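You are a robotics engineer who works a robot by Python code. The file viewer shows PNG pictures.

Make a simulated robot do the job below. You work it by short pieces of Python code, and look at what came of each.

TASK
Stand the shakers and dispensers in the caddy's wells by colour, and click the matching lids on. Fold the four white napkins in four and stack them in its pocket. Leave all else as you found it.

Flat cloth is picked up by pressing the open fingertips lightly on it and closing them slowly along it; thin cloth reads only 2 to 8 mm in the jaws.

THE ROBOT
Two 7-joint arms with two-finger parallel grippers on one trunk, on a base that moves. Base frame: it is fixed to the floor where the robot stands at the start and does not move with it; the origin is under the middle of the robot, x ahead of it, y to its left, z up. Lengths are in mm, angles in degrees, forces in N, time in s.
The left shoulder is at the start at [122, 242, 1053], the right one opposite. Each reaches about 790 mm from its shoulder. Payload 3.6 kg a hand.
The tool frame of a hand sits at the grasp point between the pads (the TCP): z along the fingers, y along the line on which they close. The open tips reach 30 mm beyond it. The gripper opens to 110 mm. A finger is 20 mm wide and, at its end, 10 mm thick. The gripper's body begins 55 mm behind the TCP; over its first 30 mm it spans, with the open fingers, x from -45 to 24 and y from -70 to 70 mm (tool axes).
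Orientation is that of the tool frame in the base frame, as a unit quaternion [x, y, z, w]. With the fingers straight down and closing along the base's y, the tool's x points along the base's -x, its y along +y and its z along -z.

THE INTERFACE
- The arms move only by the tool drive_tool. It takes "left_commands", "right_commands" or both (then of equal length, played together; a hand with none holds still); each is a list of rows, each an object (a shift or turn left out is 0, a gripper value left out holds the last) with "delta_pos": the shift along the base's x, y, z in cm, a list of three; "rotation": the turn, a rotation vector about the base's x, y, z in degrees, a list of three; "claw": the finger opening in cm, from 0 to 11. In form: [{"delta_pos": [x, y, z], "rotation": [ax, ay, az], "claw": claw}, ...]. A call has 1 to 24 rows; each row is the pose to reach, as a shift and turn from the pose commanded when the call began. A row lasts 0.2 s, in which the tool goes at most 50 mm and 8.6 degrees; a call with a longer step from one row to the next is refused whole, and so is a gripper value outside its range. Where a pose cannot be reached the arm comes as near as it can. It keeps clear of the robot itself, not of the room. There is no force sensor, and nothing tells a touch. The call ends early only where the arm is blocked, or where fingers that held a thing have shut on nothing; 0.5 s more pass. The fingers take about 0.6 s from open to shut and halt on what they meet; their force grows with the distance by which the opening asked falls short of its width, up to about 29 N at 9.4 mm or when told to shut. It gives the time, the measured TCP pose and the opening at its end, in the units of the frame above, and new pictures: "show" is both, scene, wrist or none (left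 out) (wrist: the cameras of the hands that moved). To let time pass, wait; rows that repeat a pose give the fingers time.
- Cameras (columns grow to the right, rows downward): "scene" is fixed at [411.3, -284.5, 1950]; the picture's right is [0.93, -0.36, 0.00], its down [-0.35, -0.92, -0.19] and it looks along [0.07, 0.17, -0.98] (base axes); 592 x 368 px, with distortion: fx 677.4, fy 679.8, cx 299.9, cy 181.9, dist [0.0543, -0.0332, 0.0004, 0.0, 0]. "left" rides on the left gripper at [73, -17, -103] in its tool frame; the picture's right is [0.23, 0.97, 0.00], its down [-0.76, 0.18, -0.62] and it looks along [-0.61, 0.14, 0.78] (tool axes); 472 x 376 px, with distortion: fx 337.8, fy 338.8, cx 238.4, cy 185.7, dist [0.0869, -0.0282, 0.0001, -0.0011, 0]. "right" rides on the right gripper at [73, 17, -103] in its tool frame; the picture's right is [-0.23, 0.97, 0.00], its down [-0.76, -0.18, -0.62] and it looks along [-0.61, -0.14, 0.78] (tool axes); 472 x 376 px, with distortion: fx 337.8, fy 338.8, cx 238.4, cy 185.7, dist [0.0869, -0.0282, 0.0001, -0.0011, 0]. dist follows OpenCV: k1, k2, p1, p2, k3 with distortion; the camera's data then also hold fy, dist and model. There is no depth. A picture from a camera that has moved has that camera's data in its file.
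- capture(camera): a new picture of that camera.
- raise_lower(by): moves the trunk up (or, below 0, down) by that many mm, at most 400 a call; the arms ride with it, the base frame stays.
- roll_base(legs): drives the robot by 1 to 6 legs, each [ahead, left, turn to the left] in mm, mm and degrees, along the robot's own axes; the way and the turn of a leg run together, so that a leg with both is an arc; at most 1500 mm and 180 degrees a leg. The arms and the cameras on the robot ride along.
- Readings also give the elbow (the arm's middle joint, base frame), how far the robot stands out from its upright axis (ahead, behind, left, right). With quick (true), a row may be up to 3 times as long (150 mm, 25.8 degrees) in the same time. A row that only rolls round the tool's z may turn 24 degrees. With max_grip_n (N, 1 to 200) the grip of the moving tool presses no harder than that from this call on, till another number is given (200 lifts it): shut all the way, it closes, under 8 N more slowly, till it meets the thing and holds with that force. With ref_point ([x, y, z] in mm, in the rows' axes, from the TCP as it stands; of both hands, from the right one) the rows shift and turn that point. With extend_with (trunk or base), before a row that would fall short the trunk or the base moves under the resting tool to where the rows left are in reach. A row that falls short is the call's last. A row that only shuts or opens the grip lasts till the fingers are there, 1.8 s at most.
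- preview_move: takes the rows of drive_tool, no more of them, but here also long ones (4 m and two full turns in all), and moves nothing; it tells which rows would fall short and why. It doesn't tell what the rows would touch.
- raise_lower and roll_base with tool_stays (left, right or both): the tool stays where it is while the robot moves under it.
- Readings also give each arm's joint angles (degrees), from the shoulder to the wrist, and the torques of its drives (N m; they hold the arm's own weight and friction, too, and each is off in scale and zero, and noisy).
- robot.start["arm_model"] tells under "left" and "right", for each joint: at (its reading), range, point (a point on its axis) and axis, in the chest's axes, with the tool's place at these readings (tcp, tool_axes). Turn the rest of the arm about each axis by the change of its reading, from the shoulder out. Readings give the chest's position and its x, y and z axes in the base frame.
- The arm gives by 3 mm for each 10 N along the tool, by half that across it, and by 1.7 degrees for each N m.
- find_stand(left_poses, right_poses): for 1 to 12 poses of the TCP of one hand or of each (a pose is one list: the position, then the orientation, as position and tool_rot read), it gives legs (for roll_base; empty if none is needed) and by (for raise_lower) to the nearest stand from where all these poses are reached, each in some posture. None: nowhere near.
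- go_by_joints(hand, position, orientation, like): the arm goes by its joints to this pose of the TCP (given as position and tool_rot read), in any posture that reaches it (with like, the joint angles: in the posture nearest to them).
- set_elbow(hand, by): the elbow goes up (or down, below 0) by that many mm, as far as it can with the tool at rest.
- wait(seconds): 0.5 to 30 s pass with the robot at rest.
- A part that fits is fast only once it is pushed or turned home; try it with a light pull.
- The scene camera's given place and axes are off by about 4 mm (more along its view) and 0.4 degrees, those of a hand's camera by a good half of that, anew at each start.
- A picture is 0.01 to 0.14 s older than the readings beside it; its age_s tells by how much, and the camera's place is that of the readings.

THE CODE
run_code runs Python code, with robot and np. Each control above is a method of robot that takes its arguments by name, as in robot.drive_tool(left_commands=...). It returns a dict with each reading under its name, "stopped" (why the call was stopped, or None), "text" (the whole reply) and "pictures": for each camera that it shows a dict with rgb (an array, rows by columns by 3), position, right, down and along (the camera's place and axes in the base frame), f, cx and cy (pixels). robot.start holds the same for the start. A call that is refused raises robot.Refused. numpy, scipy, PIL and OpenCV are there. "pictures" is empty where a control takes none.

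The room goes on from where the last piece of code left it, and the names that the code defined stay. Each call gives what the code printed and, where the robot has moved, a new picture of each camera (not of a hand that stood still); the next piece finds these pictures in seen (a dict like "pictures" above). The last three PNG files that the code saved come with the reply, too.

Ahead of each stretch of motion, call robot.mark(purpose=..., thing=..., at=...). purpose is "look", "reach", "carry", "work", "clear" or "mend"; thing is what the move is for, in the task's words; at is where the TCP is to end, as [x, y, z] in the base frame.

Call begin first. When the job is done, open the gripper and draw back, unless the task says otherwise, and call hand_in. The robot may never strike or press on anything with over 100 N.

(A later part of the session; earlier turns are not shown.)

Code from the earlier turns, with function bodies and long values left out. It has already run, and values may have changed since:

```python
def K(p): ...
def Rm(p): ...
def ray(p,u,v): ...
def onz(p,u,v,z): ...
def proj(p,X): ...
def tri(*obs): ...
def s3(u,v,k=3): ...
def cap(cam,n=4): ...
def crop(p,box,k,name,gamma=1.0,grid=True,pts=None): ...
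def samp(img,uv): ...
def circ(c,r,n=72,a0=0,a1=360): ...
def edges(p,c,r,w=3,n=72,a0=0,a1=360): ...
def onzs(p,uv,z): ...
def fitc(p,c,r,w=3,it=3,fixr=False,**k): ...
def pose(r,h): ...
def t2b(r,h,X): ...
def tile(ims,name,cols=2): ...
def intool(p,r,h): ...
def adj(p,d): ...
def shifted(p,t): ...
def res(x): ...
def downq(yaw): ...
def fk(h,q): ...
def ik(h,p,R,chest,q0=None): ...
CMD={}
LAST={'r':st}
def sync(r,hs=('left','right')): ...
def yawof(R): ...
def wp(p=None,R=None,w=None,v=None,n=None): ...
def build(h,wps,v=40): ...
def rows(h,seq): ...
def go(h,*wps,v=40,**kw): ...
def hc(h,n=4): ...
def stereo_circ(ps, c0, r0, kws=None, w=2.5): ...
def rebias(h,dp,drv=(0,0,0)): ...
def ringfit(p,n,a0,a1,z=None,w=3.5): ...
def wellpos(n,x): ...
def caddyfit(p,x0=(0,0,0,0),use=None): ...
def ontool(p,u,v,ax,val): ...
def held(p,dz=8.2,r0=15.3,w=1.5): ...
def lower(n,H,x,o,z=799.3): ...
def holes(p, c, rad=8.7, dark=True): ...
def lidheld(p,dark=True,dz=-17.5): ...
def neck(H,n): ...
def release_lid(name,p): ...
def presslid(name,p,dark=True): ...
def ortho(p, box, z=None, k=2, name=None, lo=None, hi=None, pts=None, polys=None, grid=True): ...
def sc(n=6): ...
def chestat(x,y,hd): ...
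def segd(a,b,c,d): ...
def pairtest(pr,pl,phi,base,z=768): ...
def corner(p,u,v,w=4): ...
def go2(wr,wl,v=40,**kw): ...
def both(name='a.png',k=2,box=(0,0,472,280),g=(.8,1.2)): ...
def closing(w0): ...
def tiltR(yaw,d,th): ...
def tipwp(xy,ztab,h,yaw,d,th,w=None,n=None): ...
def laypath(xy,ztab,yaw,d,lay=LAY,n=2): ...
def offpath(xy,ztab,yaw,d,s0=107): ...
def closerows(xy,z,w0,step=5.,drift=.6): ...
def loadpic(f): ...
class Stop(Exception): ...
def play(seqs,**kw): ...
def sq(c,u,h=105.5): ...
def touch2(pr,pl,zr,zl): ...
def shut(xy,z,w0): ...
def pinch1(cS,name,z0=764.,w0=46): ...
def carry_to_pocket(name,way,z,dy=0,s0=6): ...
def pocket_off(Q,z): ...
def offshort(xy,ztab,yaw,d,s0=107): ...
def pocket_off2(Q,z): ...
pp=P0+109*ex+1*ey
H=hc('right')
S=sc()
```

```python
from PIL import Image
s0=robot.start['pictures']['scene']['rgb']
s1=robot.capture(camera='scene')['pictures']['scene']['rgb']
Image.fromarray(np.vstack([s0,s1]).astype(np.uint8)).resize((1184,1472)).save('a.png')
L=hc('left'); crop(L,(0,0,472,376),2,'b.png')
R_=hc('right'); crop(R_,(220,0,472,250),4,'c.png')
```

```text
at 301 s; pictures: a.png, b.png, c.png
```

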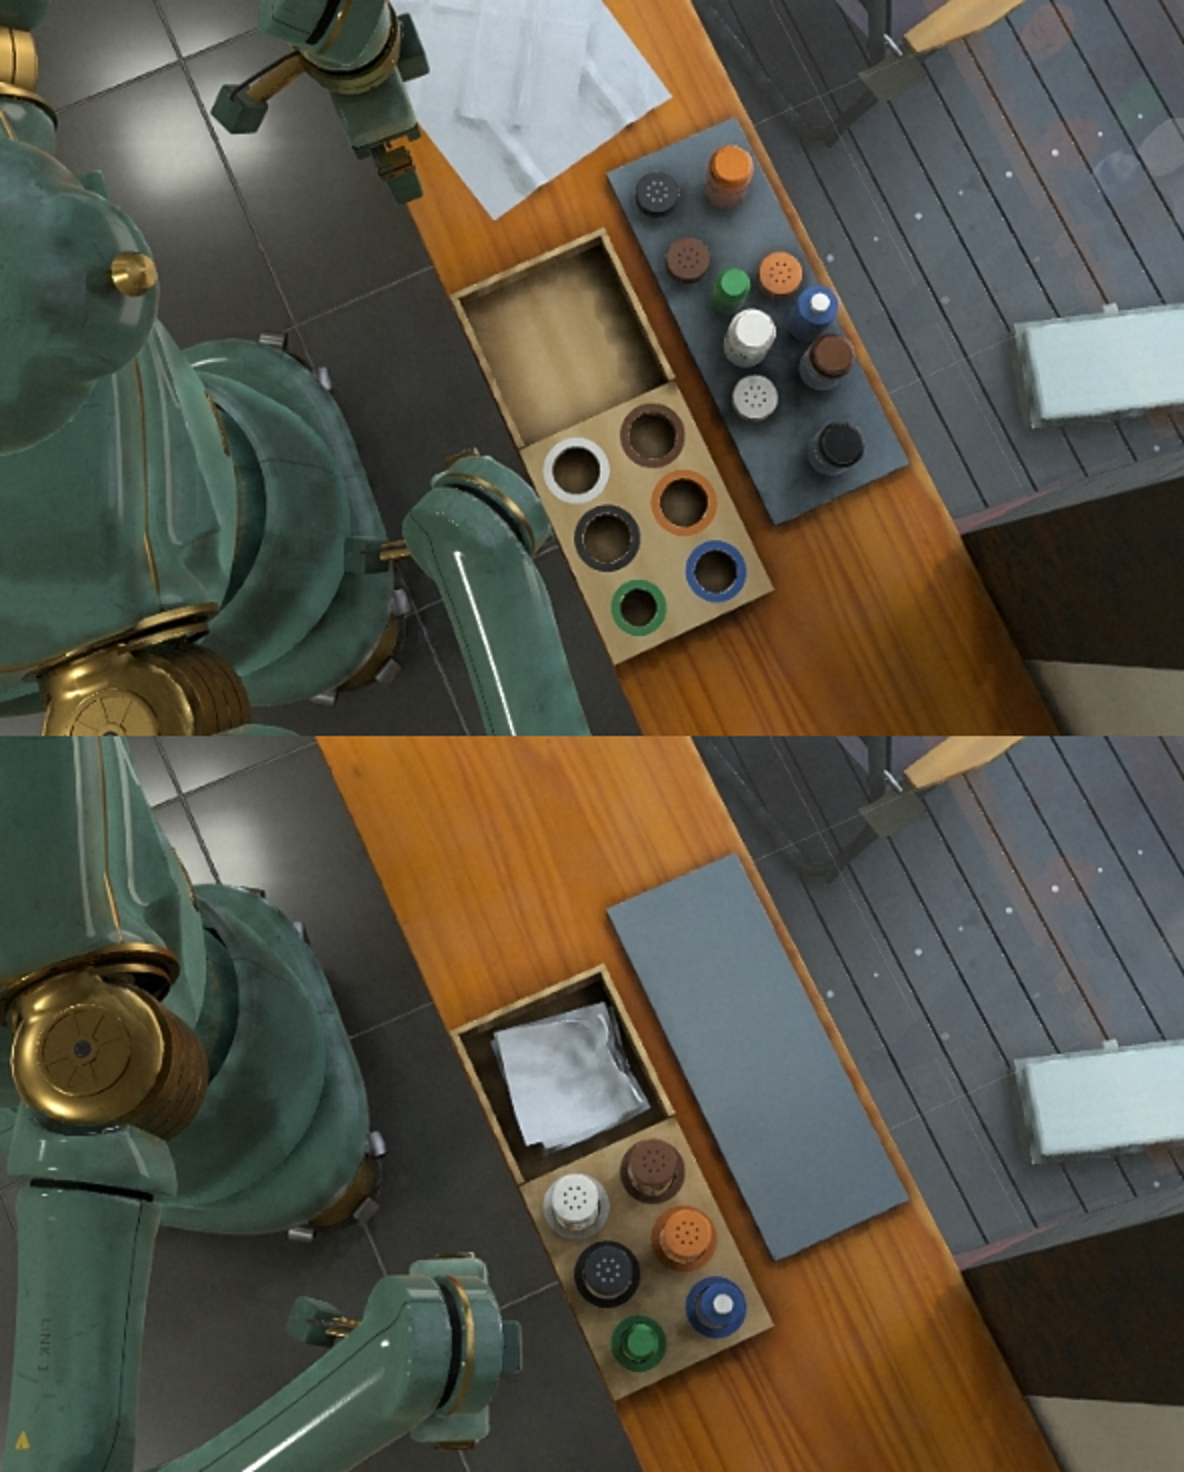

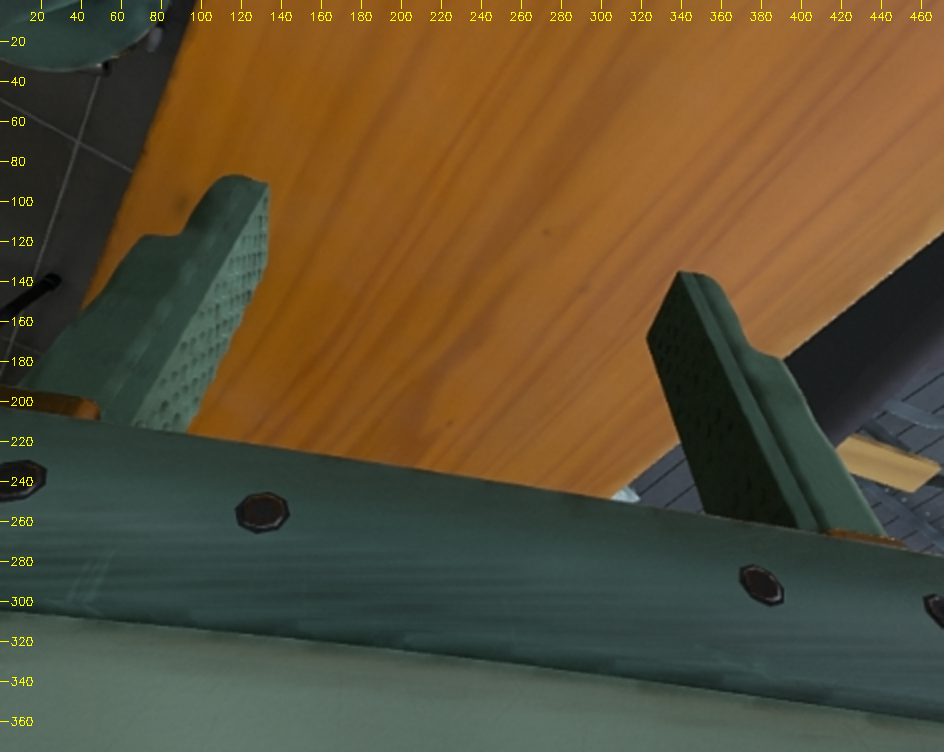

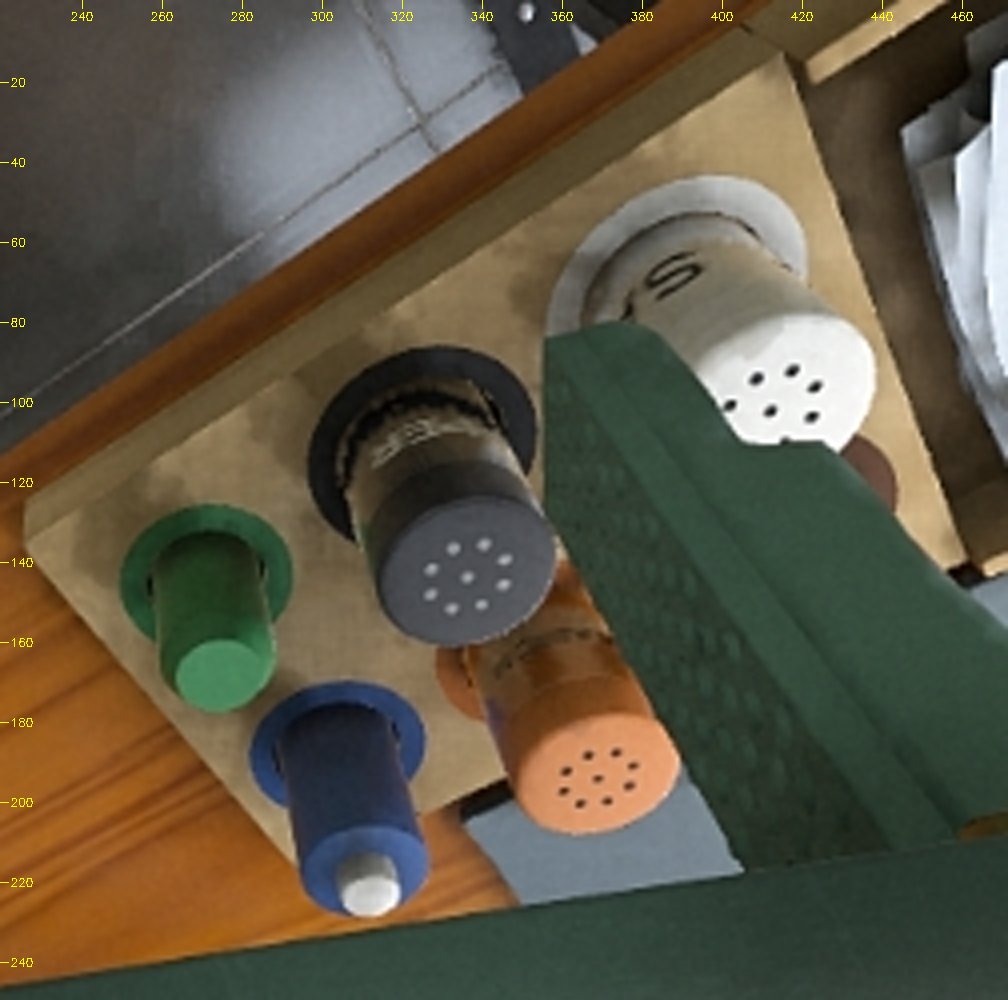

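Request:
hand_in()

```text
Handed in.
```

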